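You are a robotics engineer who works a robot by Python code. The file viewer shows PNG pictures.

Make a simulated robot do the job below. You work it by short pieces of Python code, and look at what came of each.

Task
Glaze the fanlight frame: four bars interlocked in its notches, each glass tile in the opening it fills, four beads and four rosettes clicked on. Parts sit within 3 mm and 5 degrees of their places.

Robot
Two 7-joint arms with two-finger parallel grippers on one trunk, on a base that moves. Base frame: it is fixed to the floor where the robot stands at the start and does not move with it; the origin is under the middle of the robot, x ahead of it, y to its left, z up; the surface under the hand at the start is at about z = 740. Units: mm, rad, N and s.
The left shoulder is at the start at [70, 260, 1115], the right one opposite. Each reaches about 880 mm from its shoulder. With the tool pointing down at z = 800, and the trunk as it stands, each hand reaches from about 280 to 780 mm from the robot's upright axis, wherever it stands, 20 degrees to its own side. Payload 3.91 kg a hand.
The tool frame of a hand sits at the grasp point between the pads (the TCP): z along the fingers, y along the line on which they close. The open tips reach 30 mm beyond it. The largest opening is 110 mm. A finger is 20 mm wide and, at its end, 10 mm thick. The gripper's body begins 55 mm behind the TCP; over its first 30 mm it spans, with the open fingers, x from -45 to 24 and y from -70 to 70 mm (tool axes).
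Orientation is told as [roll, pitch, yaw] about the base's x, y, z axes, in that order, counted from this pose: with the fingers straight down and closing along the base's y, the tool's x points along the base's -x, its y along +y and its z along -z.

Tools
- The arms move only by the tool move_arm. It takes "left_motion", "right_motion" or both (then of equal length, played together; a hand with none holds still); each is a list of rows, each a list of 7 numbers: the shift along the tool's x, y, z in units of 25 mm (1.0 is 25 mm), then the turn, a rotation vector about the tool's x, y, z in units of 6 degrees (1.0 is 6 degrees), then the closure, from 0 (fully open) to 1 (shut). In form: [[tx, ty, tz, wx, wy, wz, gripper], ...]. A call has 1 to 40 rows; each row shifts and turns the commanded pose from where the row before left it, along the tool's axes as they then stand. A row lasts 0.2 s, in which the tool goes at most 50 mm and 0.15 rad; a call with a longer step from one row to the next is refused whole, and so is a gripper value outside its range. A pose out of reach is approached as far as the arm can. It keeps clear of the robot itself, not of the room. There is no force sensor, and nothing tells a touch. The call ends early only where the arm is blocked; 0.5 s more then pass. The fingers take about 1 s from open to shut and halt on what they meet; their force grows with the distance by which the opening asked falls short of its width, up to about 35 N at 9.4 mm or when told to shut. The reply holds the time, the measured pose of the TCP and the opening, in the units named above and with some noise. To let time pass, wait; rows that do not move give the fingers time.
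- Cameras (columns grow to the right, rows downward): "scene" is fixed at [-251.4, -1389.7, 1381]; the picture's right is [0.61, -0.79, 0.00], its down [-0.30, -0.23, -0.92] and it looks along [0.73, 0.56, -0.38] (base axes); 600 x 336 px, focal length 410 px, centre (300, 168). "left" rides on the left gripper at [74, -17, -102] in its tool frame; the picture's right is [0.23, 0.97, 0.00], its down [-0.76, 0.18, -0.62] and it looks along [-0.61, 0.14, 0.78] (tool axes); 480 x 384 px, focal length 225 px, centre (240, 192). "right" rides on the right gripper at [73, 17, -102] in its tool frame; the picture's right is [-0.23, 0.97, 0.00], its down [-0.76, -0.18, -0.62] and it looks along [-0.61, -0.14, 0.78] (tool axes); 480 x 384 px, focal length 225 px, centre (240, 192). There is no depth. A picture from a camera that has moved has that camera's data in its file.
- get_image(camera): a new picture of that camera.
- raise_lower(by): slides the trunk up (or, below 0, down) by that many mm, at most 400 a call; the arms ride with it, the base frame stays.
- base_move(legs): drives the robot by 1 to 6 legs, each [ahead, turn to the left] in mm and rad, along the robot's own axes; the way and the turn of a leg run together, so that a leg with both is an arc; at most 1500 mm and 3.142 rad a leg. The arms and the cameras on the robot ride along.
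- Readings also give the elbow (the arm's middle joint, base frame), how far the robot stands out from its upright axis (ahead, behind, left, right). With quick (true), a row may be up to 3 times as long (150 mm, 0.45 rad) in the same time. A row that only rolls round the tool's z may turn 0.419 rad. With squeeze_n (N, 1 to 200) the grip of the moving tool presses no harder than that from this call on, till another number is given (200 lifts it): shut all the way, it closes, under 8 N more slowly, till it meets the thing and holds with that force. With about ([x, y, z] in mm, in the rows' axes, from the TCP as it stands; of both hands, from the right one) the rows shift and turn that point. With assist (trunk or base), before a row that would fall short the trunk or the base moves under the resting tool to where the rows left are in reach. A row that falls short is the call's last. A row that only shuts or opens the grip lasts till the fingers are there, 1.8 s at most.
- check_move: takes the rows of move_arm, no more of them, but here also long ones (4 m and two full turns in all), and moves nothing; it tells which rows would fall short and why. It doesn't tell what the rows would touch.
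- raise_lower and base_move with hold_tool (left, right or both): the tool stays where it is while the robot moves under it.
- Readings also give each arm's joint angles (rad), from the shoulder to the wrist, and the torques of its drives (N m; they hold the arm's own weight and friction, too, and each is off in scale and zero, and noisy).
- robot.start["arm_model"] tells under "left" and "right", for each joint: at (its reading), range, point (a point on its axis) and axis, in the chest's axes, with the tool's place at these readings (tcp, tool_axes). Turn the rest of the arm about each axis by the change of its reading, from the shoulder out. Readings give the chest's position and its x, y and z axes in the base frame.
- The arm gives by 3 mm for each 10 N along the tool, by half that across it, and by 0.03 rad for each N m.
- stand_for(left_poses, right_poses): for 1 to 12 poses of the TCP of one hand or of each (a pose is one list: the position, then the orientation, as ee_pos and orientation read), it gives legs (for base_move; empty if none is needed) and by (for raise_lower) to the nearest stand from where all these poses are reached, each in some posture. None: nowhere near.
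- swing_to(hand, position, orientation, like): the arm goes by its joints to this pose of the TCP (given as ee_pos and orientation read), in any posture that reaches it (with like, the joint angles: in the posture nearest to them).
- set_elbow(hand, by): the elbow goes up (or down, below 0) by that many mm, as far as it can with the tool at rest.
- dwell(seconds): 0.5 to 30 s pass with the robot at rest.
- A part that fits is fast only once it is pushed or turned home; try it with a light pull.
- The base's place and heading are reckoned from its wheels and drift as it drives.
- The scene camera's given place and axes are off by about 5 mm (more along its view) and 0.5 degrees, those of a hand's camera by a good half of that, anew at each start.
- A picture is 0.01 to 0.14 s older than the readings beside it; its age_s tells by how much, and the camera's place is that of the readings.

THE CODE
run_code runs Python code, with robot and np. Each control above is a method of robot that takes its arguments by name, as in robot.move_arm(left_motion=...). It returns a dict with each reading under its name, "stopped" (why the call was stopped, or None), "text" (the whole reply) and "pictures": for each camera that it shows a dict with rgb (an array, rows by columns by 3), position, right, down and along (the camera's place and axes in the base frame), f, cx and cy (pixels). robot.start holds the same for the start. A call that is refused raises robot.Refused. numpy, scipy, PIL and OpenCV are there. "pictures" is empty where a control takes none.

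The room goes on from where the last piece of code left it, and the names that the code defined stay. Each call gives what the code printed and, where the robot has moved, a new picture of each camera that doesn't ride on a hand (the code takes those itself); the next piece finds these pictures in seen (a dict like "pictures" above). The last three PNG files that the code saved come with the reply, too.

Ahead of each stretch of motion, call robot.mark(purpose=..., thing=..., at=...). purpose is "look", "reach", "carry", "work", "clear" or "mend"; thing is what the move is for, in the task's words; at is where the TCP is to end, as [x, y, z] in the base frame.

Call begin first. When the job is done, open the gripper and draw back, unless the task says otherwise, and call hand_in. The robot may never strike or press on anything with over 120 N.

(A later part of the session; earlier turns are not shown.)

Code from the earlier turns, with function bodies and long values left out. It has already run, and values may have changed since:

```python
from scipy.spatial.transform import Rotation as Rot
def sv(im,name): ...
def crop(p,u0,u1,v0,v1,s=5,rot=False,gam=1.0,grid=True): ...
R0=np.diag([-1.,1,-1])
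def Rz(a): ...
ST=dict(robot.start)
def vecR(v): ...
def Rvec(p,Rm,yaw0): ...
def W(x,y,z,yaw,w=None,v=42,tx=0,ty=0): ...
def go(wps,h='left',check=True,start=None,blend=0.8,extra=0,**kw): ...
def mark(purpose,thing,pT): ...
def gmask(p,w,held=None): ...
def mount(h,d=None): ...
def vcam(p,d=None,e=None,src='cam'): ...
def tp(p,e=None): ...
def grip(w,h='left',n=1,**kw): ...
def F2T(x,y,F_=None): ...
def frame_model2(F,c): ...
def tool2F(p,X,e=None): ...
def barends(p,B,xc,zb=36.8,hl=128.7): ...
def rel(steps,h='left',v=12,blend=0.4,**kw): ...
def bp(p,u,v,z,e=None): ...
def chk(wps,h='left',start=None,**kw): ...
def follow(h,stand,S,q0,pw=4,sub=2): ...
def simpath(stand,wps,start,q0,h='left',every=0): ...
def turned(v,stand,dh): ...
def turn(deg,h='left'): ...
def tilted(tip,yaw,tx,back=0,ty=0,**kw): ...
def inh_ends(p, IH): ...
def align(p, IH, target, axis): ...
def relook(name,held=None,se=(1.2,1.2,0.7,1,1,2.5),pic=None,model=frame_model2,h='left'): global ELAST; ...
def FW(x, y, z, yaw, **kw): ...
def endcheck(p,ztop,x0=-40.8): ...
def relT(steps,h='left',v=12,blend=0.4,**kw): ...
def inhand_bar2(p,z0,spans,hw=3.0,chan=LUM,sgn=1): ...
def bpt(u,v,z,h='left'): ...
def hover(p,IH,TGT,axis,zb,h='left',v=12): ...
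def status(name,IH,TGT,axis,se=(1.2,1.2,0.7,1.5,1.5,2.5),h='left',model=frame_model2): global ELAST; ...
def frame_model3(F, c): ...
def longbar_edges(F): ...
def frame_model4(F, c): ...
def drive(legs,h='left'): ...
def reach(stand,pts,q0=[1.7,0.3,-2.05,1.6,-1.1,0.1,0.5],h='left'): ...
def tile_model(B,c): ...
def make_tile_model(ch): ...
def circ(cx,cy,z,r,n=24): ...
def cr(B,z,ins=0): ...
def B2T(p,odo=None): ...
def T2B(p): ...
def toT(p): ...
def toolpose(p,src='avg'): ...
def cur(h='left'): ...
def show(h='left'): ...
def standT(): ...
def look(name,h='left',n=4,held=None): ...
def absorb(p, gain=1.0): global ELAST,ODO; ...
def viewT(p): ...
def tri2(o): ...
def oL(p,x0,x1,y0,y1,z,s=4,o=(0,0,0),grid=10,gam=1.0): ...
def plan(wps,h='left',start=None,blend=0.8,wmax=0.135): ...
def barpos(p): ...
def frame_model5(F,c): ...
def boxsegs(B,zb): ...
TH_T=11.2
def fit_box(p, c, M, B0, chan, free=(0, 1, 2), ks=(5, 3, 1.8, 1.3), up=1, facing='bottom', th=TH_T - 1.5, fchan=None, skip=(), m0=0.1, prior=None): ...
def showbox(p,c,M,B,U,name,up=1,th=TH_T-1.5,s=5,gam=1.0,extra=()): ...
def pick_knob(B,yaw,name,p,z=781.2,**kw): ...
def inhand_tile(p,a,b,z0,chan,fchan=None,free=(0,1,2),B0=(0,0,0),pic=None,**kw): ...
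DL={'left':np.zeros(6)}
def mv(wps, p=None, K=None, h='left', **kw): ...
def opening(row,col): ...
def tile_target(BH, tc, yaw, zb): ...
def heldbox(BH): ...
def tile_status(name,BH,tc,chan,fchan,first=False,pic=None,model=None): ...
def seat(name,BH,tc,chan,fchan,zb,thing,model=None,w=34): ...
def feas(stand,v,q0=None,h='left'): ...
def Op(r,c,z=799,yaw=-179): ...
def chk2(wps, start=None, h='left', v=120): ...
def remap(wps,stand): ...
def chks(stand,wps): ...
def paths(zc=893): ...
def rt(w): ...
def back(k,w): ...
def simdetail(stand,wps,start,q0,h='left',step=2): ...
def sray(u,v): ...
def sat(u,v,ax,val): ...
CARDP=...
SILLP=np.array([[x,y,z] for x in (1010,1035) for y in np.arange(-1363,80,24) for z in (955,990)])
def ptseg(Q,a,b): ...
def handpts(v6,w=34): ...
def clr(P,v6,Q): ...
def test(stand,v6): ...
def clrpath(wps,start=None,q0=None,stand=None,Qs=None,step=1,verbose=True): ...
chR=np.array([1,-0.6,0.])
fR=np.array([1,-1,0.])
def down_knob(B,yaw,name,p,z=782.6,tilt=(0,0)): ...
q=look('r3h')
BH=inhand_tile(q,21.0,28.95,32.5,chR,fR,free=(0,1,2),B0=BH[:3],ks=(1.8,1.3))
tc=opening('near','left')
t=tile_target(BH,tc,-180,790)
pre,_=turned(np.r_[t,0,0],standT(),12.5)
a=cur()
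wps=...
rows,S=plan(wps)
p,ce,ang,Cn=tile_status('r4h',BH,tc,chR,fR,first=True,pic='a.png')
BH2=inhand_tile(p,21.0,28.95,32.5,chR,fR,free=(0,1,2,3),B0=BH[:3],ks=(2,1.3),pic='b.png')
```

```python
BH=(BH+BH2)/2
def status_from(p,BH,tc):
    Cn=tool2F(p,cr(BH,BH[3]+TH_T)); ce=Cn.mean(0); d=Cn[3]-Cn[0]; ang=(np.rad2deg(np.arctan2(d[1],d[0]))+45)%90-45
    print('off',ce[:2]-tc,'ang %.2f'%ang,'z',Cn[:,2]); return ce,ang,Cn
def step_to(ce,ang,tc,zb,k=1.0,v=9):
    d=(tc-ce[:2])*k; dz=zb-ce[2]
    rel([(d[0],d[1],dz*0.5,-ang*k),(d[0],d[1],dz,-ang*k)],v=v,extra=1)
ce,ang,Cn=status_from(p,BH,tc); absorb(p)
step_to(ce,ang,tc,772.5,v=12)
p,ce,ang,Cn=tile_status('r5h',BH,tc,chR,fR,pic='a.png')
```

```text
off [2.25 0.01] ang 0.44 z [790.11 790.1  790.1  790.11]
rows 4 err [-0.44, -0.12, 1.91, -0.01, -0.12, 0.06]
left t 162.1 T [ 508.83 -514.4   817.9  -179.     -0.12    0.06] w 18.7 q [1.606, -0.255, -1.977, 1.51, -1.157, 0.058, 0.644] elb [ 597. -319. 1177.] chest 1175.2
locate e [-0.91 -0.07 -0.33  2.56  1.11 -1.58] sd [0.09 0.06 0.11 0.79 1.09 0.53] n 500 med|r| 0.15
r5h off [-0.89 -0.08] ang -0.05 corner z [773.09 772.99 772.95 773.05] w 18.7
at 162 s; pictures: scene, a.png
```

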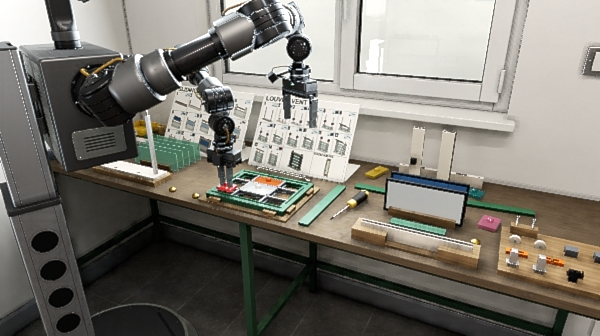

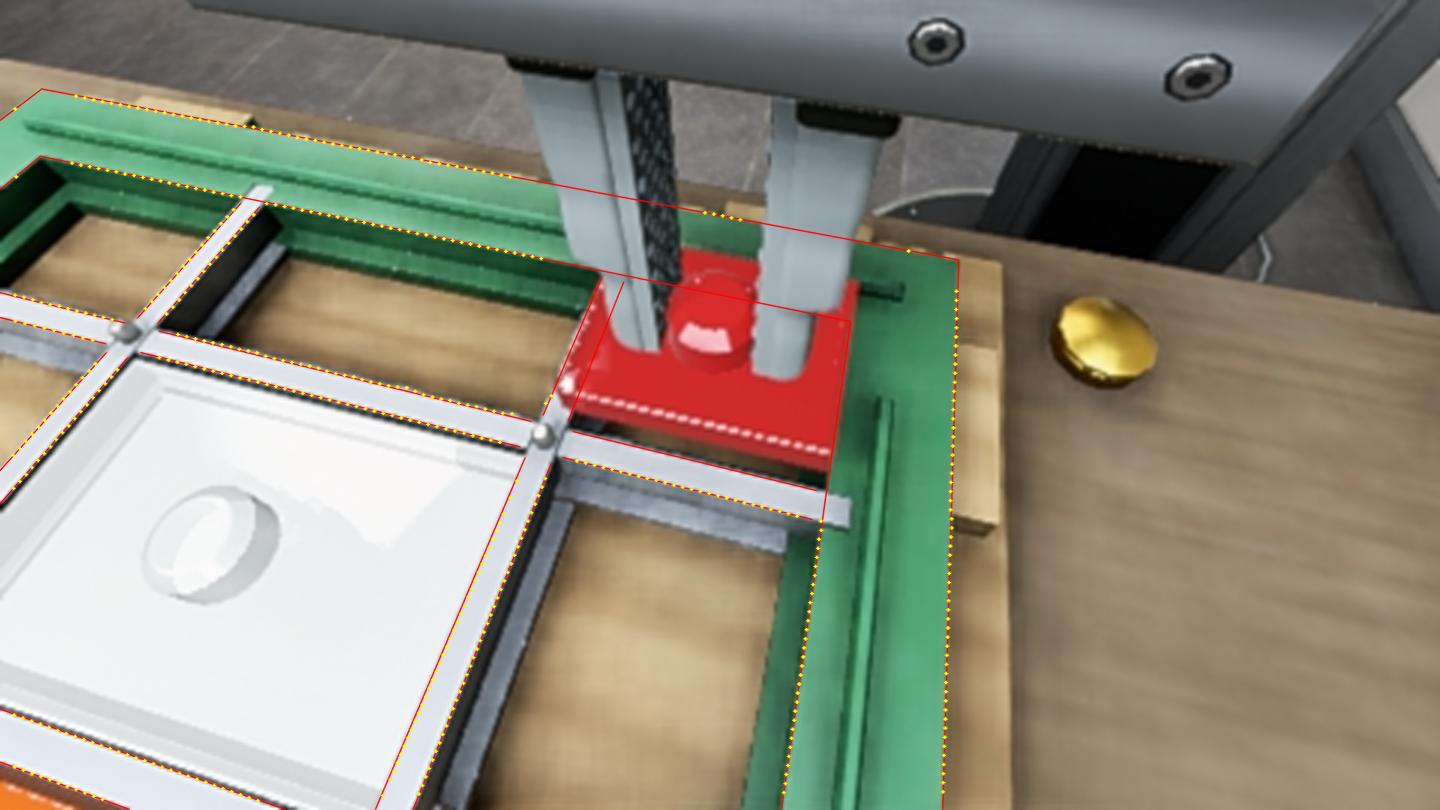

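```python
def insert(name,BH,tc,chan,fchan,ce,ang,thing,model=None,k=0.7):
    step_to(ce,ang,tc,762.5,k=k,v=8)
    p,ce,ang,Cn=tile_status(name,BH,tc,chan,fchan,model=model,pic='a.png')
    if Cn[:,2].max()<764.4 and np.abs(ce[:2]-tc).max()<1.5: return seat(name+'s',BH,tc,chan,fchan,Cn[:,2].mean(),thing,model=model)
    print('not entered'); return False
insert('r6h',BH,tc,chR,fR,ce,ang,'red glass tile')
```

```text
rows 4 err [-0.56, -0.28, -2.88, -0.03, -0.12, 0.06]
left t 162.9 T [ 508.88 -514.62  804.5  -179.     -0.12    0.06] w 18.7 q [1.585, -0.258, -1.995, 1.491, -1.147, 0.045, 0.628] elb [ 599. -320. 1168.] chest 1175.1
locate e [ 0.15  0.45  0.    2.27  0.05 -0.87] sd [0.08 0.05 0.11 0.77 1.1  0.55] n 463 med|r| 0.14
r6h off [-0.04  0.07] ang -0.06 corner z [761.78 761.73 761.7  761.75] w 18.7
rows 3 err [1.24, 0.05, 1.84, 0.0, -0.12, 0.06]
left t 163.7 T [ 510.12 -514.56  797.9  -179.     -0.12    0.06] w 18.7 q [1.569, -0.264, -2.004, 1.475, -1.14, 0.038, 0.618] elb [ 600. -320. 1164.] chest 1175.2
locate e [ 0.02  0.17 -0.1   0.69  0.37 -0.25] sd [0.09 0.05 0.1  0.75 1.12 0.69] n 433 med|r| 0.13
r6hs off [ 0.21 -0.33] ang -0.05 corner z [755.15 755.09 755.06 755.12] w 18.7
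[ 509.32 -514.56  799.16 -179.09    0.06    0.04]
left t 164.4 T [ 510.3  -514.63  799.4  -179.01   -0.12    0.06] w 33.7 q [1.569, -0.262, -2.004, 1.477, -1.14, 0.038, 0.618] elb [ 599. -320. 1160.] chest 1175.1
seated True
at 164 s; pictures: scene, a.png, b.png
```

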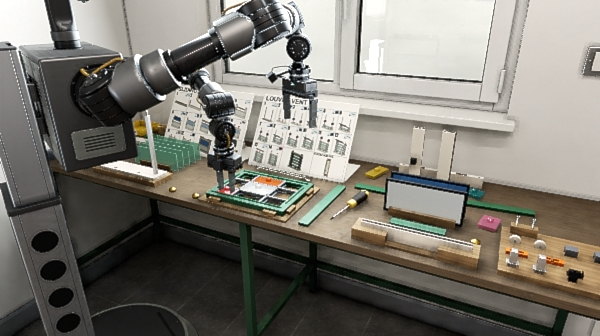

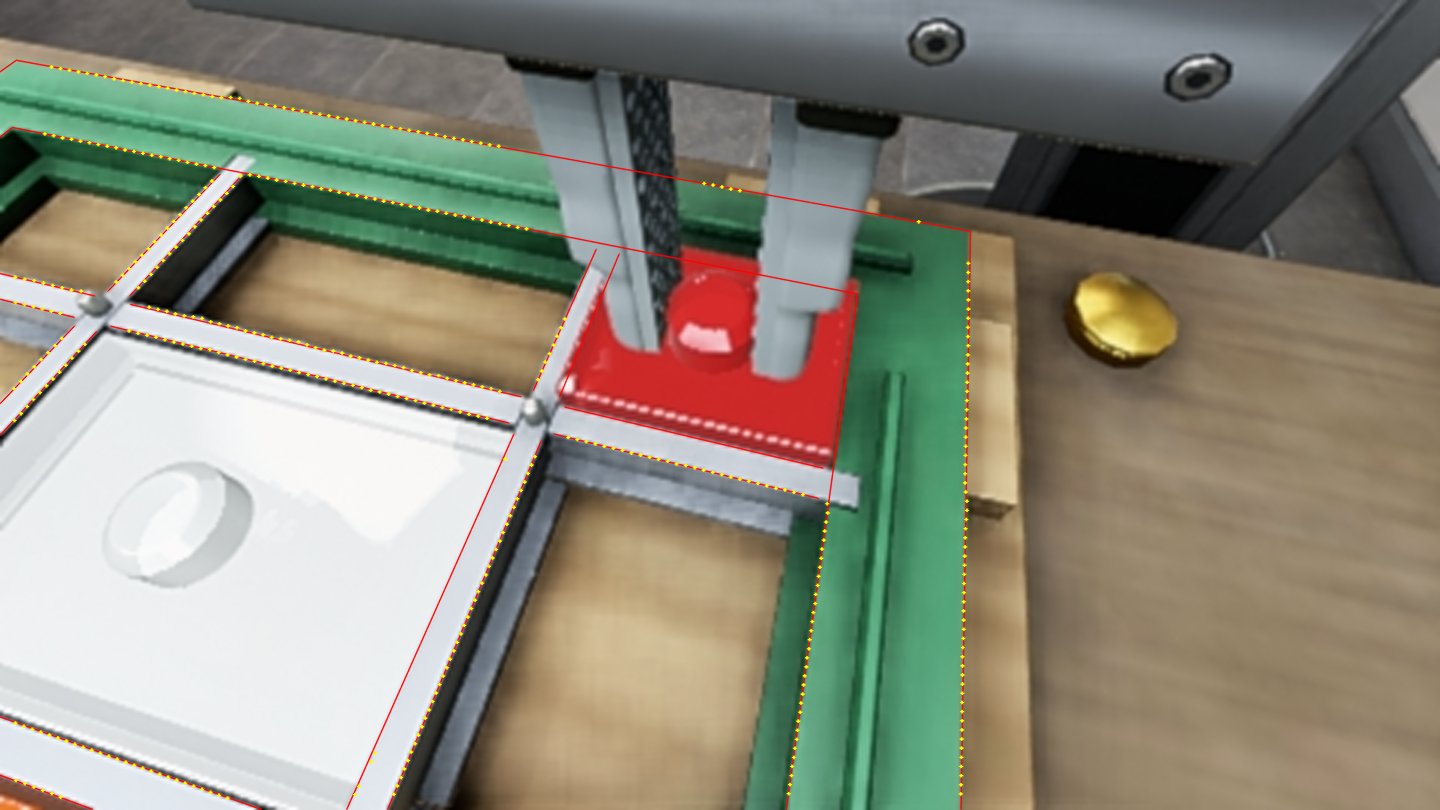

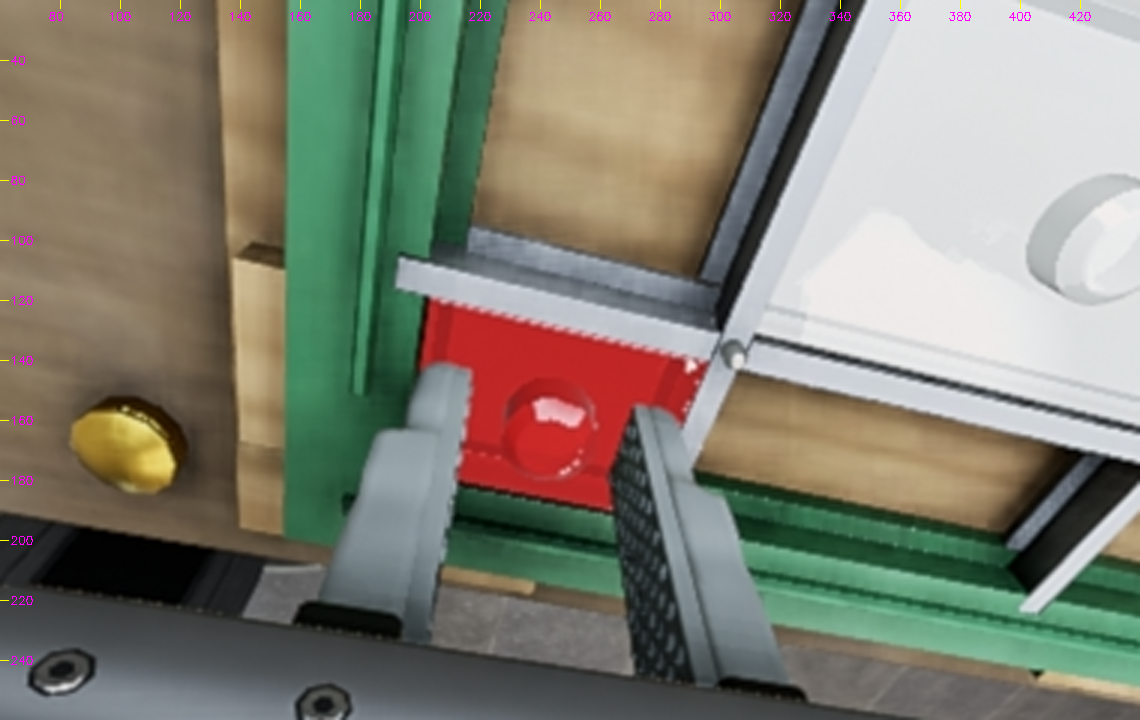

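```python
def Rr(L): c,s=np.cos(np.deg2rad(L)),np.sin(np.deg2rad(L)); return np.array([[c,0,-s],[0,1,0],[s,0,c]])
def RvecN(p,Rm,yaw0):
    # swing/twist split, yaw nearest to yaw0
    z=-Rm[:,2]; ax=np.cross([0,0,1.],z); n=np.linalg.norm(ax); rv=ax/n*np.arctan2(n,z[2]) if n>1e-9 else np.zeros(3)
    Q=Rot.from_rotvec(rv).as_matrix().T@Rm@R0.T; y=np.rad2deg(np.arctan2(Q[1,0],Q[0,0])); y=yaw0+(y-yaw0+180)%360-180
    return np.r_[p,y,np.rad2deg(rv[:2])]
def lean(v,L): v=np.r_[v,0,0][:6]; return RvecN(v[:3],vecR(v)@Rr(L),v[3])
def WL(x,y,z,yaw,L,w=None,v=42): return dict(v6=lean([x,y,z,yaw],L),w=w,v=v)
vv=lean([0,0,0,-60],20); print(vv,Rvec(vv[:3],vecR(vv),-60), -vecR(vv)[:,2])
st=(*standT()[:2],np.rad2deg(standT()[2]),standT()[3]); print(st)
for phi in (83,100,115,130,145):
    for L in (15,20,25):
        d=np.array([np.cos(np.deg2rad(phi)),np.sin(np.deg2rad(phi))])*7.5
        v6=lean([958+d[0],119+d[1],783,phi-180],L); ok,q,P=test(st,v6)
        print(phi,L,ok,np.round(q,2).tolist(),'J5',np.round(P[4]).astype(int).tolist(),np.round(clr(P,v6,CARDP)).astype(int).tolist(),np.round(clr(P,v6,SILLP).min()))
```

```text
[  0.     0.     0.   -60.   -17.32 -10.  ] [  0.     0.     0.   -60.   -17.32 -10.  ] [-0.17  0.3   0.94]
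(np.float64(155.71821884778024), np.float64(-265.576557775109), np.float64(-24.71618087359199), 1175.1)
83 15 False [1.24, 0.75, -2.56, 0.12, -0.33, 1.27, 0.73] J5 [885, 130, 1002] [194, 41, 39, 74, 65] 66.0
83 20 False [1.37, 0.87, -2.56, 0.44, -0.0, 1.17, 1.01] J5 [873, 158, 1006] [222, 72, 64, 77, 72] 71.0
83 25 False [1.34, 0.91, -2.56, 0.44, -0.0, 1.22, 0.98] J5 [861, 179, 997] [227, 93, 87, 93, 76] 85.0
100 15 False [1.22, 0.75, -2.56, 0.1, -0.23, 1.25, 1.1] J5 [882, 136, 999] [193, 48, 46, 75, 55] 69.0
100 20 False [1.23, 0.81, -2.54, 0.18, 0.0, 1.24, 1.27] J5 [871, 163, 994] [203, 74, 70, 84, 60] 80.0
100 25 False [1.24, 0.86, -2.47, 0.27, -0.0, 1.21, 1.23] J5 [863, 178, 991] [212, 90, 86, 91, 66] 92.0
115 15 True [1.38, 0.83, -2.52, 0.42, -0.4, 0.98, 1.19] J5 [885, 134, 1014] [215, 49, 46, 70, 51] 71.0
115 20 True [1.35, 0.87, -2.41, 0.42, -0.39, 0.99, 1.15] J5 [878, 150, 1010] [219, 64, 62, 78, 53] 84.0
115 25 True [1.31, 0.9, -2.32, 0.41, -0.34, 1.01, 1.14] J5 [870, 166, 1004] [222, 80, 78, 84, 56] 95.0
130 15 True [1.39, 0.87, -2.24, 0.49, -0.71, 0.75, 1.16] J5 [888, 127, 1027] [222, 45, 42, 61, 55] 74.0
130 20 True [1.35, 0.93, -2.04, 0.51, -0.76, 0.68, 1.04] J5 [881, 146, 1027] [230, 64, 60, 68, 52] 86.0
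130 25 True [1.29, 0.99, -1.87, 0.55, -0.75, 0.64, 0.98] J5 [870, 164, 1022] [240, 83, 77, 74, 52] 98.0
145 15 True [1.37, 0.93, -1.96, 0.57, -0.88, 0.48, 1.25] J5 [886, 128, 1036] [231, 50, 42, 51, 54] 74.0
145 20 True [1.28, 1.02, -1.7, 0.66, -0.89, 0.35, 1.17] J5 [872, 150, 1033] [247, 74, 57, 56, 53] 87.0
145 25 True [1.17, 1.09, -1.49, 0.75, -0.85, 0.27, 1.13] J5 [856, 167, 1027] [263, 94, 67, 61, 53] 98.0
at 164 s; pictures: none, as the robot has not moved
```

```python
LB=20; PHI=140
def ph(phi): return np.array([np.cos(np.deg2rad(phi)),np.sin(np.deg2rad(phi))])
a=cur(); d=ph(PHI)*7.5
wps=[W(a[0],a[1],a[2]+30,a[3],v=22),W(620,-390,875,-160),WL(740,-130,890,-110,5),WL(775,90,890,-70,12),WL(860,150,865,-48,18),WL(958+d[0],119+d[1],820,PHI-180,LB,v=30)]
print(chk(wps+[WL(958+d[0],119+d[1],783,PHI-180,LB)])); o=clrpath(wps+[WL(958+d[0],119+d[1],783,PHI-180,LB)])
rows,S=plan(wps); 
for s,x in list(zip(S,o))[::2]: print(np.round(s[:6]).astype(int).tolist(),np.round(x[1],2).tolist(),np.round(clr(x[2],s[:6],CARDP)).astype(int).tolist())
```

```text
(27, 'every row is in reach')
bad [] maxq2 1.46 margin [1.14, 0.14, 0.48, 0.51, 0.14, 1.55, 1.88] wall 136
   {'post': [57, 134, 138, 136, 111], 'card': [242, 71, 60, 55, 26], 'sill': [311, 110, 90, 80, 80]} end q [1.31, 0.99, -1.81, 0.62, -0.85, 0.45, 1.12] P [[656, 122, 1109], [875, 149, 1032], [902, 166, 962]]
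[510, -515, 799, -179, 0, 0] [1.58, -0.26, -2.02, 1.49, -1.12, 0.04, 0.64] [324, 341, 328, 281, 231]
[511, -514, 816, -179, 0, 0] [1.64, -0.26, -2.02, 1.53, -1.11, 0.08, 0.67] [334, 351, 337, 289, 239]
[547, -473, 845, -173, 0, 0] [1.72, -0.11, -2.03, 1.69, -1.08, 0.1, 0.79] [322, 339, 320, 275, 226]
[600, -413, 866, -163, 0, 0] [1.79, 0.09, -2.06, 1.82, -1.07, 0.1, 0.86] [307, 323, 282, 237, 190]
[641, -344, 878, -151, -1, 0] [1.82, 0.32, -2.08, 1.94, -1.07, 0.07, 0.97] [290, 295, 248, 205, 164]
[676, -269, 882, -137, -2, 1] [1.82, 0.57, -2.08, 2.0, -1.1, 0.05, 1.05] [279, 262, 216, 175, 142]
[710, -194, 886, -122, -4, 1] [1.83, 0.8, -2.07, 1.98, -1.15, 0.07, 1.06] [280, 231, 185, 145, 123]
[741, -118, 890, -108, -5, 1] [1.82, 1.03, -2.01, 1.93, -1.22, 0.08, 1.06] [303, 208, 161, 118, 94]
[755, -37, 890, -93, -7, -1] [1.72, 1.27, -1.85, 1.87, -1.29, 0.06, 1.05] [348, 200, 152, 106, 83]
[768, 45, 890, -78, -10, -3] [1.5, 1.43, -1.58, 1.72, -1.33, 0.08, 1.01] [391, 202, 150, 94, 72]
[800, 107, 883, -64, -12, -6] [1.36, 1.44, -1.47, 1.47, -1.24, 0.11, 1.01] [389, 194, 142, 88, 62]
[855, 143, 866, -50, -13, -11] [1.36, 1.34, -1.54, 1.17, -1.12, 0.18, 1.04] [354, 171, 124, 81, 65]
[906, 137, 842, -44, -13, -14] [1.38, 1.16, -1.64, 0.88, -1.03, 0.27, 1.06] [293, 118, 82, 59, 26]
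[950, 125, 821, -40, -13, -15] [1.32, 1.0, -1.8, 0.62, -0.87, 0.44, 1.11] [244, 73, 61, 55, 36]
at 164 s; pictures: scene
```

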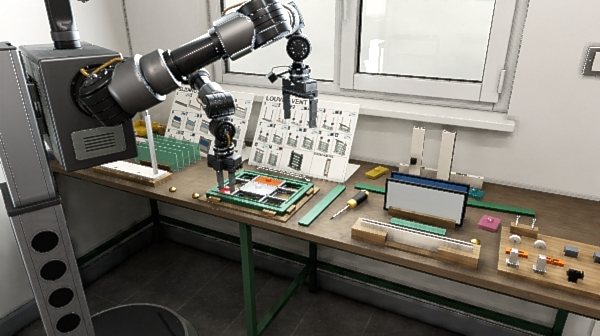

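```python
wps=[W(a[0],a[1],a[2]+30,a[3],v=22),W(620,-390,875,-160),WL(745,-130,890,-112,0),WL(785,70,888,-78,3),WL(875,168,865,-50,14),WL(938,152,838,PHI-180,LB),WL(958+d[0],119+d[1],820,PHI-180,LB,v=30)]
full=wps+[WL(958+d[0],119+d[1],783,PHI-180,LB)]
print(chk(full)); o=clrpath(full)
ml=F2T(*opening('mid','left')); dd=ph(58)*7.5
bk=[WL(958+d[0],119+d[1],825,PHI-180,LB),WL(935,155,845,PHI-180,LB),WL(875,170,870,-50,15),WL(780,70,895,-75,8),WL(735,-130,897,-95,8),WL(640,-380,875,-115,16),WL(ml[0]+dd[0],ml[1]+dd[1],830,-122,LB),WL(ml[0]+dd[0],ml[1]+dd[1],800,-122,LB)]
print(chk2(full+bk)); o=clrpath(full+bk)
```

```text
(27, 'every row is in reach')
bad [] maxq2 1.34 margin [1.1, 0.14, 0.44, 0.52, 0.1, 1.55, 1.88] wall 164
   {'post': [57, 134, 140, 138, 114], 'card': [242, 71, 60, 59, 35], 'sill': [312, 110, 90, 80, 80]} end q [1.31, 0.99, -1.81, 0.62, -0.85, 0.45, 1.12] P [[655, 122, 1109], [875, 149, 1032], [902, 166, 962]]
(23, 'every row is in reach')
bad [] maxq2 1.38 margin [1.1, 0.14, 0.44, 0.5, 0.1, 1.59, 1.55] wall 153
   {'post': [63, 135, 140, 138, 114], 'card': [236, 79, 63, 58, 38], 'sill': [297, 117, 90, 79, 79]} end q [1.44, 0.09, -1.82, 1.54, -0.96, -0.03, 1.29] P [[671, -210, 1116], [626, -430, 1051], [609, -452, 979]]
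at 164 s; pictures: scene
```

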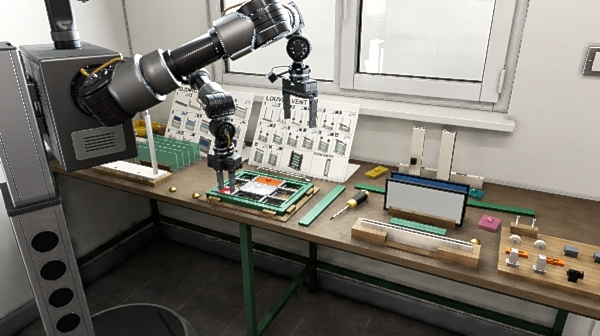

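```python
mark('reach','blue glass tile',[952,124,783])
mv(wps[:5])
p=look('b1'); sv(crop(p,0,480,0,300,2.5,gam=0.8),'b.png')
sv(oL(p,760,1060,0,300,749.3,s=3.5,grid=20,gam=0.7),'a.png')
```

```text
rows 24 err [-0.36, 0.48, 2.0, -0.11, -0.08, 0.04]
left t 169.6 T [874.64 168.48 867.   -50.11 -10.81  -8.96] w 33.7 q [1.758, 1.258, -2.105, 1.07, -1.07, 0.356, 1.011] elb [ 598.  204. 1182.] chest 1170.4
at 170 s; pictures: scene, b.png, a.png
```

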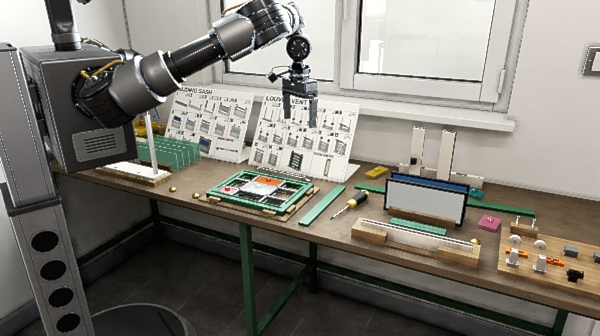

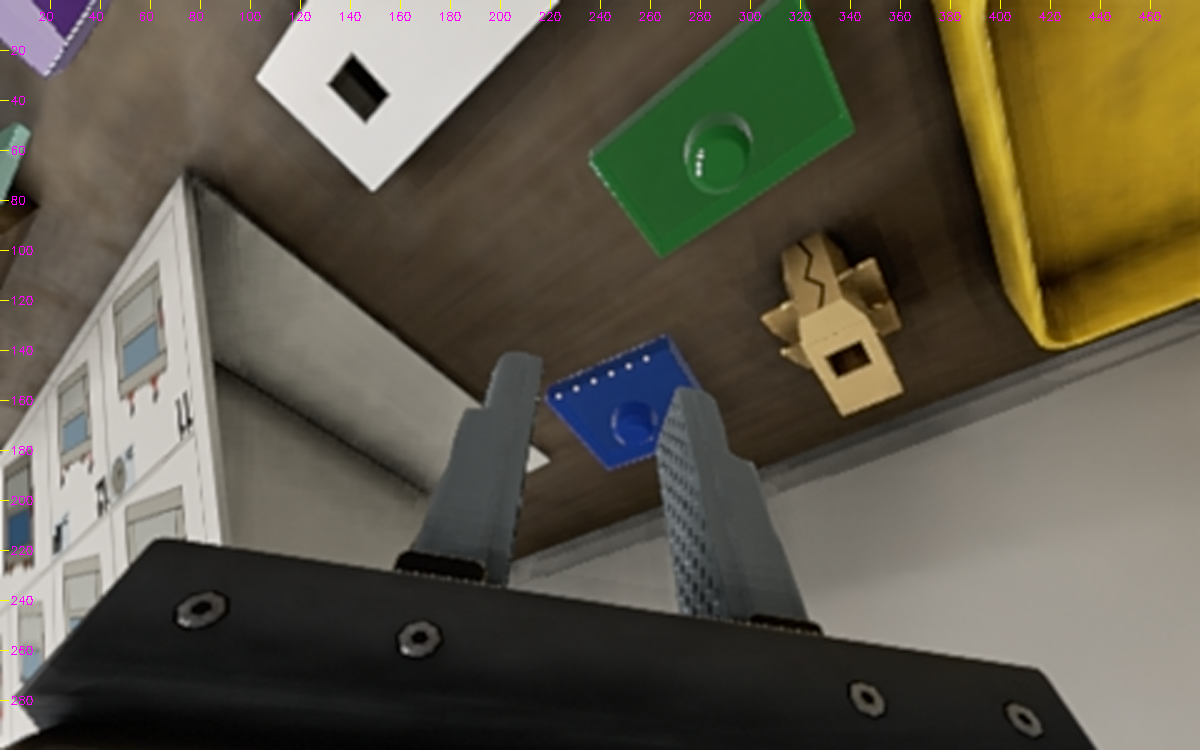

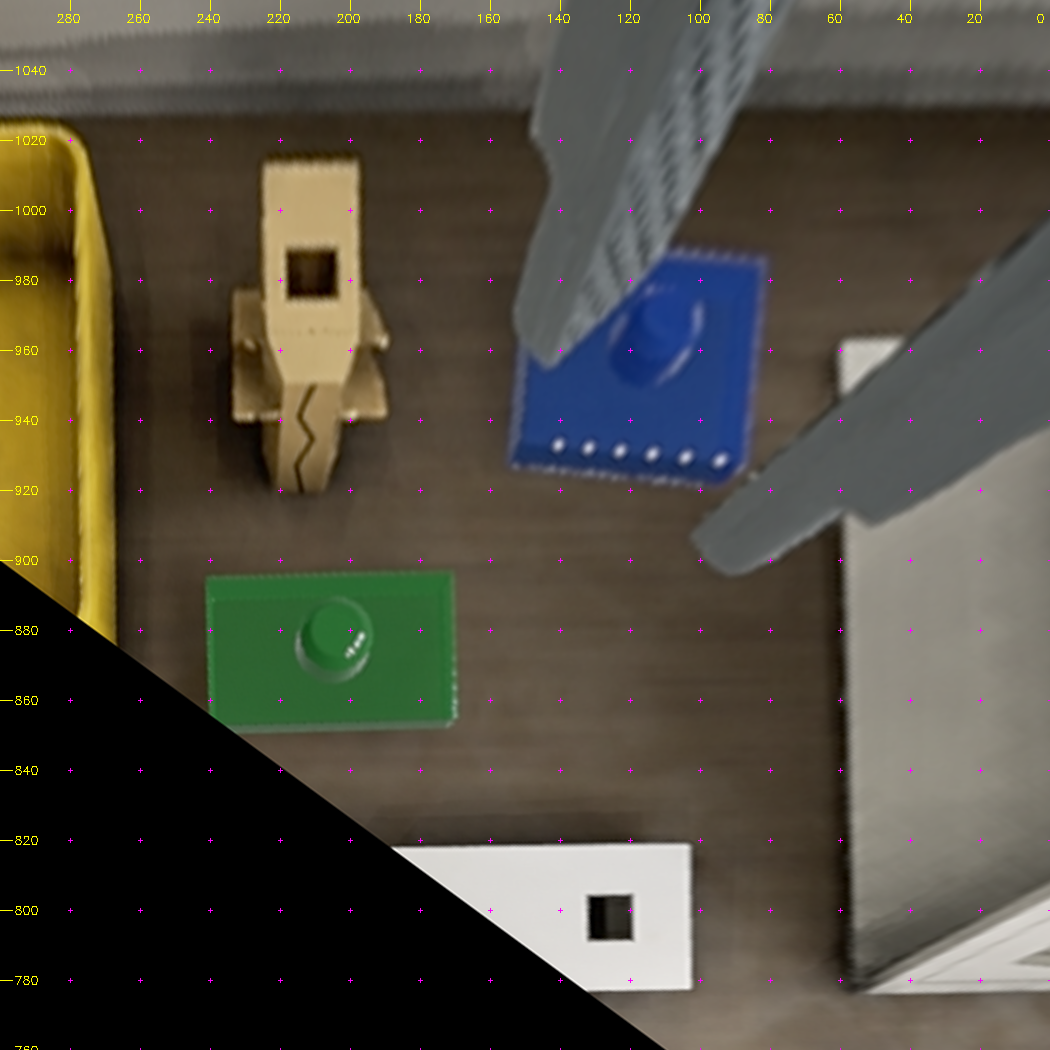

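```python
c,M=vcam(p,None,None,'avg')
chB=np.array([-1,0,1.]); chG=np.array([-1,1,0.])
BB,U=fit_box(p,c,M,[959.5,116,-5,749.3,28.9,32.3],chB,free=(0,1,2),ks=(3,1.8,1.3)); showbox(p,c,M,BB,U,'a.png',extra=circ(BB[0],BB[1],749.3,10))
BG,U=fit_box(p,c,M,[875,205.5,0.8,749.3,21,35.2],chG,free=(0,1,2,4,5),ks=(3,1.8,1.3)); showbox(p,c,M,BG,U,'b.png',extra=circ(BG[0],BG[1],749.3,10))
wps=[WL(938,152,838,PHI-180,LB),WL(BB[0]+d[0],BB[1]+d[1],812,PHI-180,LB,v=25)]
full=wps+[WL(BB[0]+d[0],BB[1]+d[1],783,PHI-180,LB)]
print(chk(full)); o=clrpath(full)
rows,S=plan(full); o=follow('left',standT(),S,ST['left_joint angles'],sub=0)
for s,x in list(zip(S,o)): print(x[0],np.round(s[:6]).astype(int).tolist(),np.round(x[1],2).tolist(),np.round(clr(x[2],s[:6],CARDP)).astype(int).tolist())
```

```text
box [959.24 116.58  -5.68 749.3   28.9   32.3 ] [(14, 0.08, 0.1, ''), (4, 0.27, 0.02, ''), (5, 0.13, 0.1, 'F'), (20, 0.02, 0.04, 'F')]
box [874.96 205.44   1.59 749.3   21.18  35.38] [(19, -0.01, 0.07, ''), (37, 0.0, 0.09, ''), (23, -0.01, 0.04, ''), (39, 0.0, 0.07, 'F')]
(7, 'every row is in reach')
bad [] maxq2 1.29 margin [1.31, 1.28, 0.65, 0.59, 0.27, 1.56, 1.89] wall 177
   {'post': [54, 134, 310, 322, 305], 'card': [241, 69, 57, 57, 40], 'sill': [310, 108, 87, 79, 81]} end q [1.32, 0.99, -1.81, 0.62, -0.87, 0.44, 1.12] P [[656, 122, 1107], [877, 147, 1032], [904, 163, 962]]
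True [875, 168, 867, -50, -11, -9] [1.77, 1.28, -2.1, 1.09, -1.08, 0.35, 1.01] [351, 171, 134, 94, 68]
True [878, 168, 866, -50, -11, -9] [1.76, 1.27, -2.1, 1.08, -1.07, 0.35, 1.02] [348, 168, 133, 92, 65]
True [900, 162, 855, -46, -12, -11] [1.69, 1.23, -2.09, 1.0, -0.99, 0.39, 1.09] [330, 152, 119, 83, 50]
True [930, 152, 840, -41, -13, -14] [1.59, 1.15, -2.06, 0.88, -0.88, 0.44, 1.18] [302, 126, 100, 74, 46]
True [945, 137, 825, -40, -13, -15] [1.53, 1.09, -2.04, 0.81, -0.83, 0.47, 1.23] [281, 102, 81, 65, 40]
True [952, 125, 807, -40, -13, -15] [1.47, 1.05, -2.03, 0.77, -0.78, 0.48, 1.26] [264, 81, 64, 57, 44]
True [953, 121, 787, -40, -13, -15] [1.41, 1.01, -2.03, 0.72, -0.73, 0.5, 1.27] [251, 70, 58, 58, 52]
True [953, 121, 783, -40, -13, -15] [1.4, 1.01, -2.03, 0.71, -0.72, 0.51, 1.28] [249, 69, 57, 58, 54]
at 170 s; pictures: scene, a.png, b.png
```

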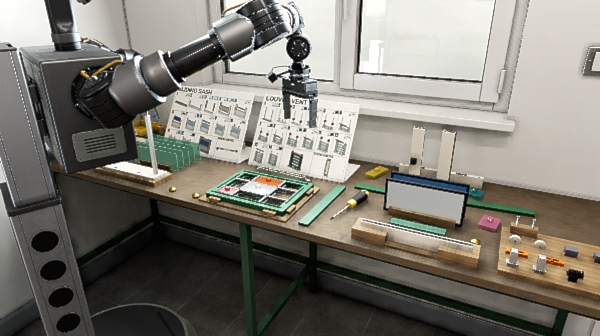

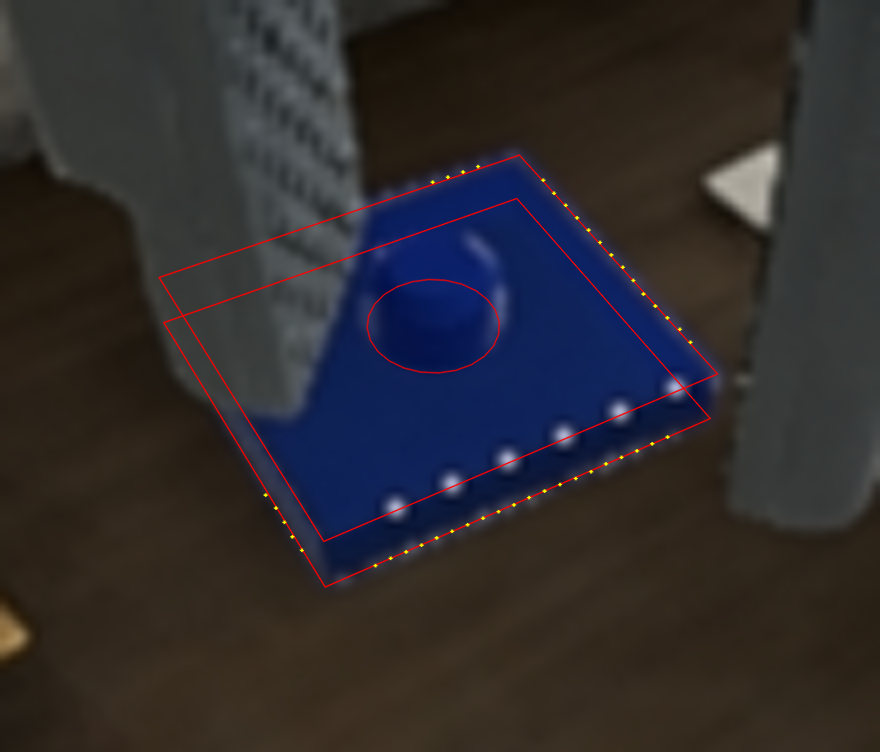

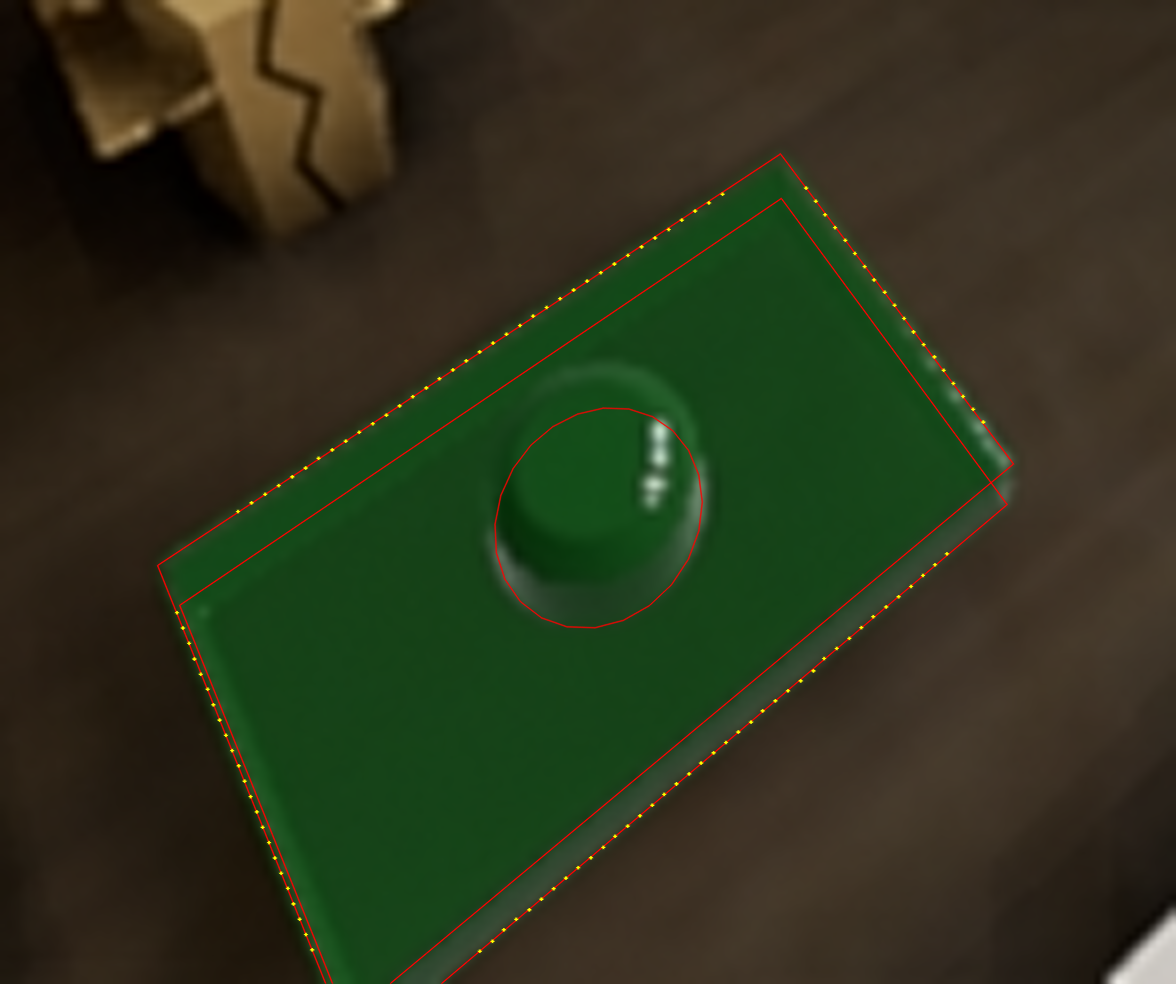

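```python
mv(wps,extra=1)
p=look('b2'); c,M=vcam(p,None,None,'avg'); print(tp(p))
B,U=fit_box(p,c,M,BB,chB,free=(0,1,2,3),ks=(4,2.5,1.8,1.3)); showbox(p,c,M,B,U,'a.png',extra=circ(B[0],B[1],B[3],10)+circ(B[0],B[1],B[3]+11,7.5),gam=0.7)
sv(crop(p,0,480,0,300,2.5,gam=0.7),'b.png')
```

```text
rows 7 err [-2.07, 0.91, -3.0, -0.21, 0.03, -0.1]
left t 171.1 T [951.42 122.3  809.   -40.21 -12.82 -15.42] w 33.7 q [1.461, 1.025, -1.997, 0.728, -0.815, 0.482, 1.223] elb [ 650.  135. 1134.] chest 1170.4
[951.83 122.67 809.62 -40.21 -12.91 -15.4 ]
box [958.17 114.88  -5.46 748.86  28.9   32.3 ] [None, (21, -0.0, 0.05, ''), (28, 0.0, 0.07, 'F'), (38, -0.0, 0.05, 'F')]
at 171 s; pictures: scene, a.png, b.png
```

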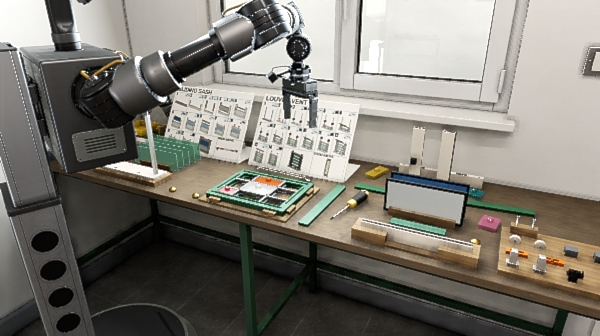

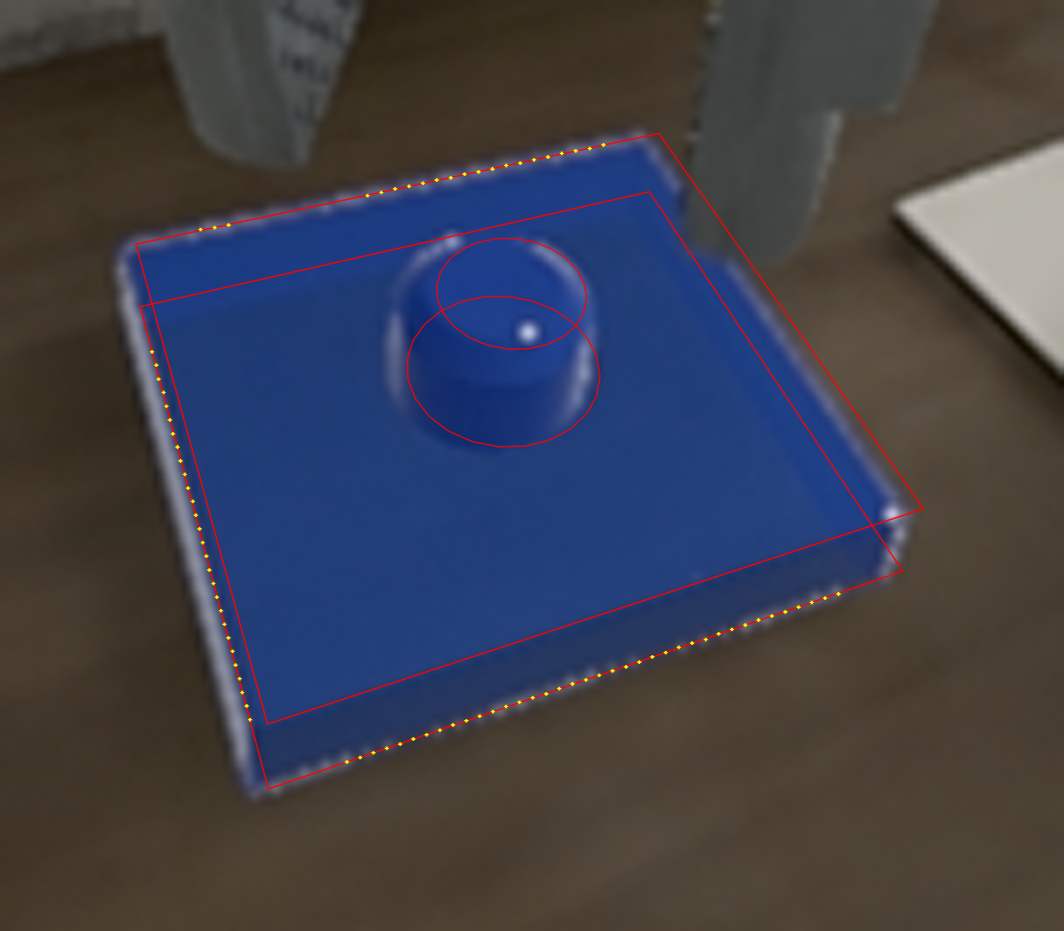

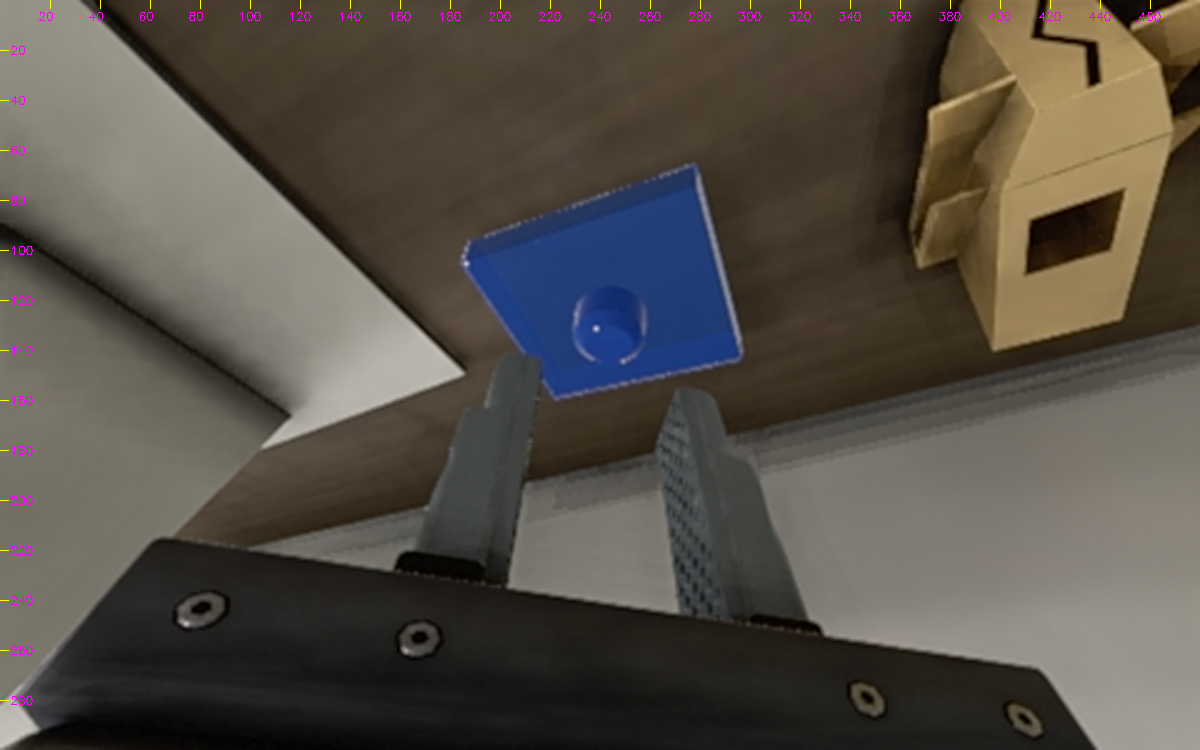

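```python
chB=np.array([-0.5,0,1.])
B,U=fit_box(p,c,M,[958.5,116.6,-5.5,749.3,28.9,32.3],chB,free=(0,1,2,3),ks=(2,1.5,1.3)); showbox(p,c,M,B,U,'a.png',extra=circ(B[0],B[1],B[3],10)+circ(B[0],B[1],B[3]+11,7.5),gam=0.7)
B,U=fit_box(p,c,M,[B[0],B[1],B[2],749.3,28.9,32.3],chB,free=(0,1,2,4,5),ks=(2,1.5,1.3)); print(DL)
```

```text
box [957.31 116.99  -5.57 750.28  28.9   32.3 ] [(11, -0.62, 0.05, ''), (20, 0.25, 0.07, ''), (28, -0.04, 0.09, 'F'), (39, 0.12, 0.16, 'F')]
box [958.17 116.78  -5.51 749.3   29.3   32.26] [(11, -0.01, 0.05, ''), (19, 0.01, 0.07, ''), (28, 0.02, 0.06, 'F'), (38, 0.05, 0.17, 'F')]
{'left': array([ 1.45, -0.63,  2.1 ,  0.15, -0.02,  0.07])}
at 171 s; pictures: a.png
```

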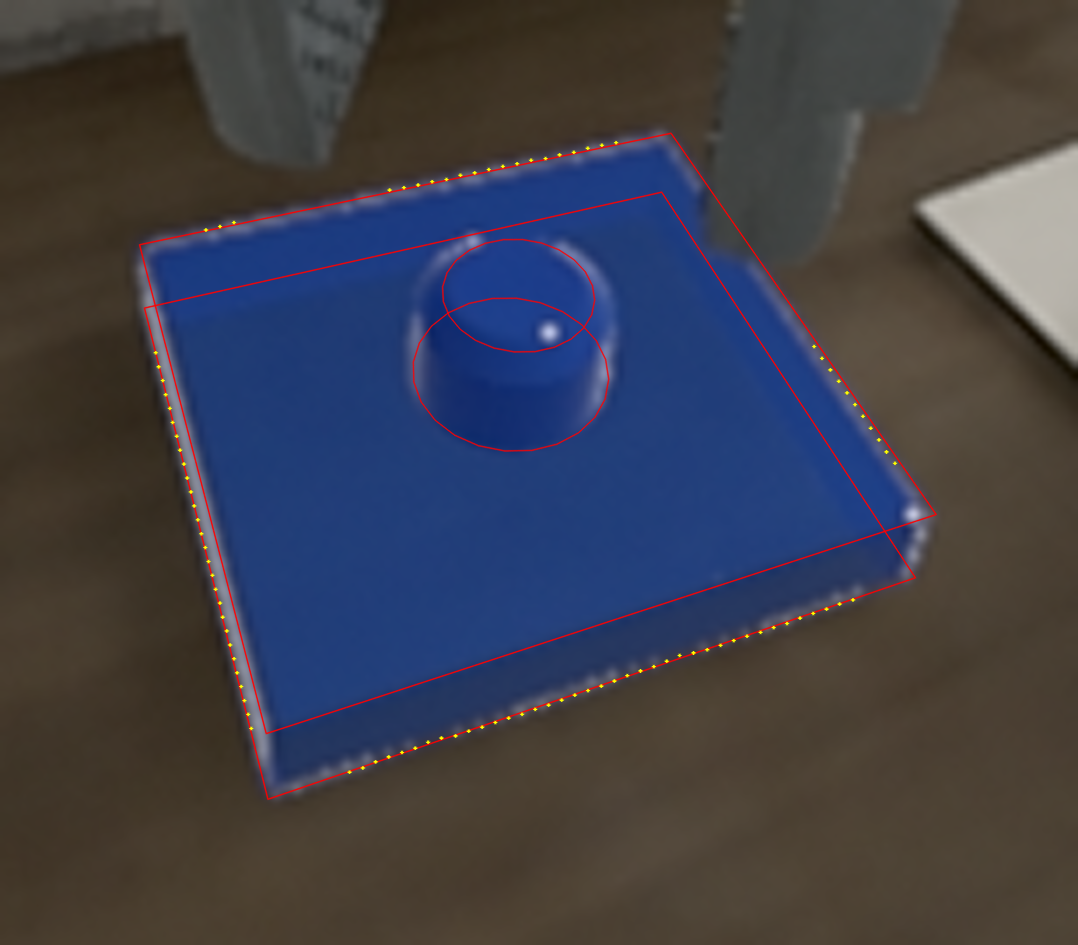

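```python
BB=np.array([958.1,116.7,-5.5,749.5,28.95,32.3])
def inhandL(p,L,a,b,z0,chan,fchan=None,free=(0,1,2),B0=(0,0,0),pic=None,gam=1.0,**kw):
    c,M=mount('left'); c,M=Rr(L)@c,Rr(L)@M; q=dict(p); q['mask']=gmask(p,p['w'])
    B,U=fit_box(q,c,M,[B0[0],B0[1],B0[2],z0,a,b],chan,free=free,up=-1,fchan=fchan,**kw)
    if pic: showbox(q,c,M,B,U,pic,up=-1,gam=gam,extra=circ(B[0],B[1],B[3],10))
    return B
def virt(v,L): return RvecN(v[:3],vecR(v)@Rr(L).T,v[3])
def box_in_tool(B,v):  # bench box -> (virtual) tool axes
    Rm=vecR(v); x=Rm.T@(np.array([B[0],B[1],B[3]])-v[:3]); e=Rm.T@Rz(np.deg2rad(B[2]))[:,0]
    return np.array([x[0],x[1],(np.rad2deg(np.arctan2(e[1],e[0]))+90)%180-90,x[2],B[4],B[5]])
mark('reach','blue glass tile',[BB[0]+d[0],BB[1]+d[1],783.5])
a=tp(p)+DL['left']*[0.6,0.6,0.6,0.5,0.5,0.5]
go([WL(BB[0]+d[0],BB[1]+d[1],798,PHI-180,LB,v=14),WL(BB[0]+d[0],BB[1]+d[1],784,PHI-180,LB,v=10)],start=a,blend=0.5,check=False,extra=1)
q=look('b3'); v=virt(tp(q),LB); print(v); E=box_in_tool(BB,v); print(E)
BH=inhandL(q,LB,29.1,32.4,E[3],chB,free=(0,1,2,3),B0=E[:3],ks=(2.5,1.8,1.3),pic='a.png',gam=0.7)
```

```text
rows 5 err [-1.2, -1.0, -1.0, 0.35, 0.11, -0.23]
left t 172.5 T [951.16 120.52 783.   -39.65 -12.75 -15.55] w 33.7 q [1.382, 1.0, -1.972, 0.689, -0.759, 0.489, 1.243] elb [ 651.  127. 1116.] chest 1170.4
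[950.81 121.41 784.27 -39.67  -0.    -0.13]
[ -8.55   0.98 -34.17  34.79  28.95  32.3 ]
box [ -8.14   0.62 -34.23  33.34  29.1   32.4 ] [(2, 0.97, 0.03, ''), (42, -0.01, 0.06, 'F'), (28, -0.0, 0.06, 'F'), (15, -0.02, 0.09, '')]
at 172 s; pictures: scene, a.png
```

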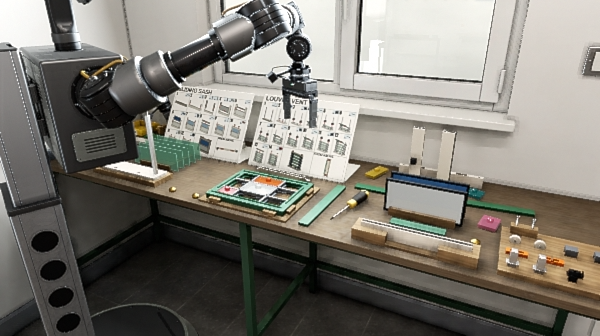

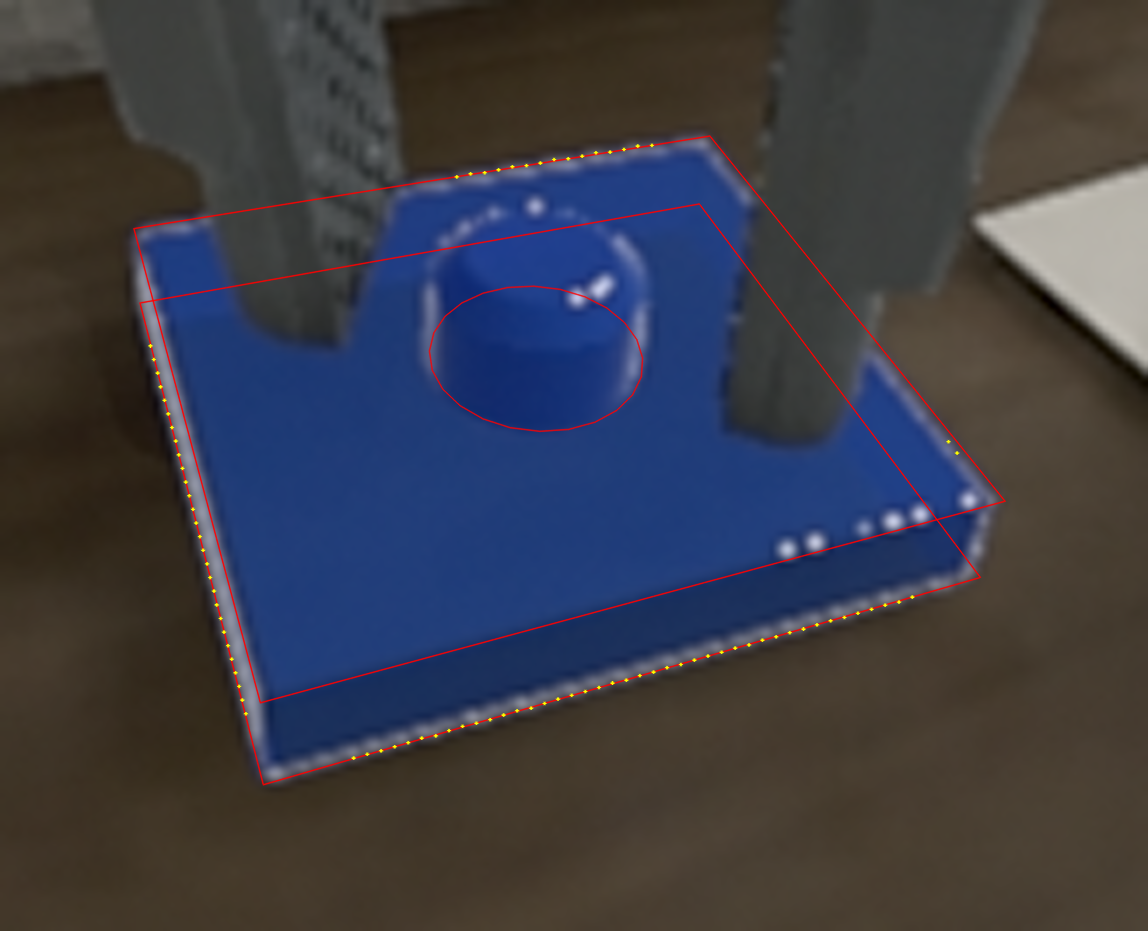

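```python
grip(0)
q=look('b4'); v=virt(tp(q),LB); print(v)
BH=inhandL(q,LB,29.1,32.35,33.8,chB,free=(0,1,2,3),B0=[-8.2,0.2,-34.2],ks=(2.5,1.8,1.3),pic='a.png',gam=0.7)
sv(crop(q,170,330,70,210,7,gam=0.7),'b.png')
```

```text
left t 173.2 T [951.37 120.58 782.8  -39.65 -12.75 -15.55] w 19.0 q [1.382, 0.997, -1.974, 0.682, -0.759, 0.492, 1.241] elb [ 653.  127. 1114.] chest 1170.4
[951.08 121.5  784.11 -39.67  -0.01  -0.12]
box [ -8.45  -0.06 -34.17  33.96  29.1   32.35] [(9, 0.1, 0.02, ''), (42, -0.01, 0.06, 'F'), (28, 0.02, 0.06, 'F'), (6, -0.53, 0.11, '')]
at 173 s; pictures: scene, a.png, b.png
```

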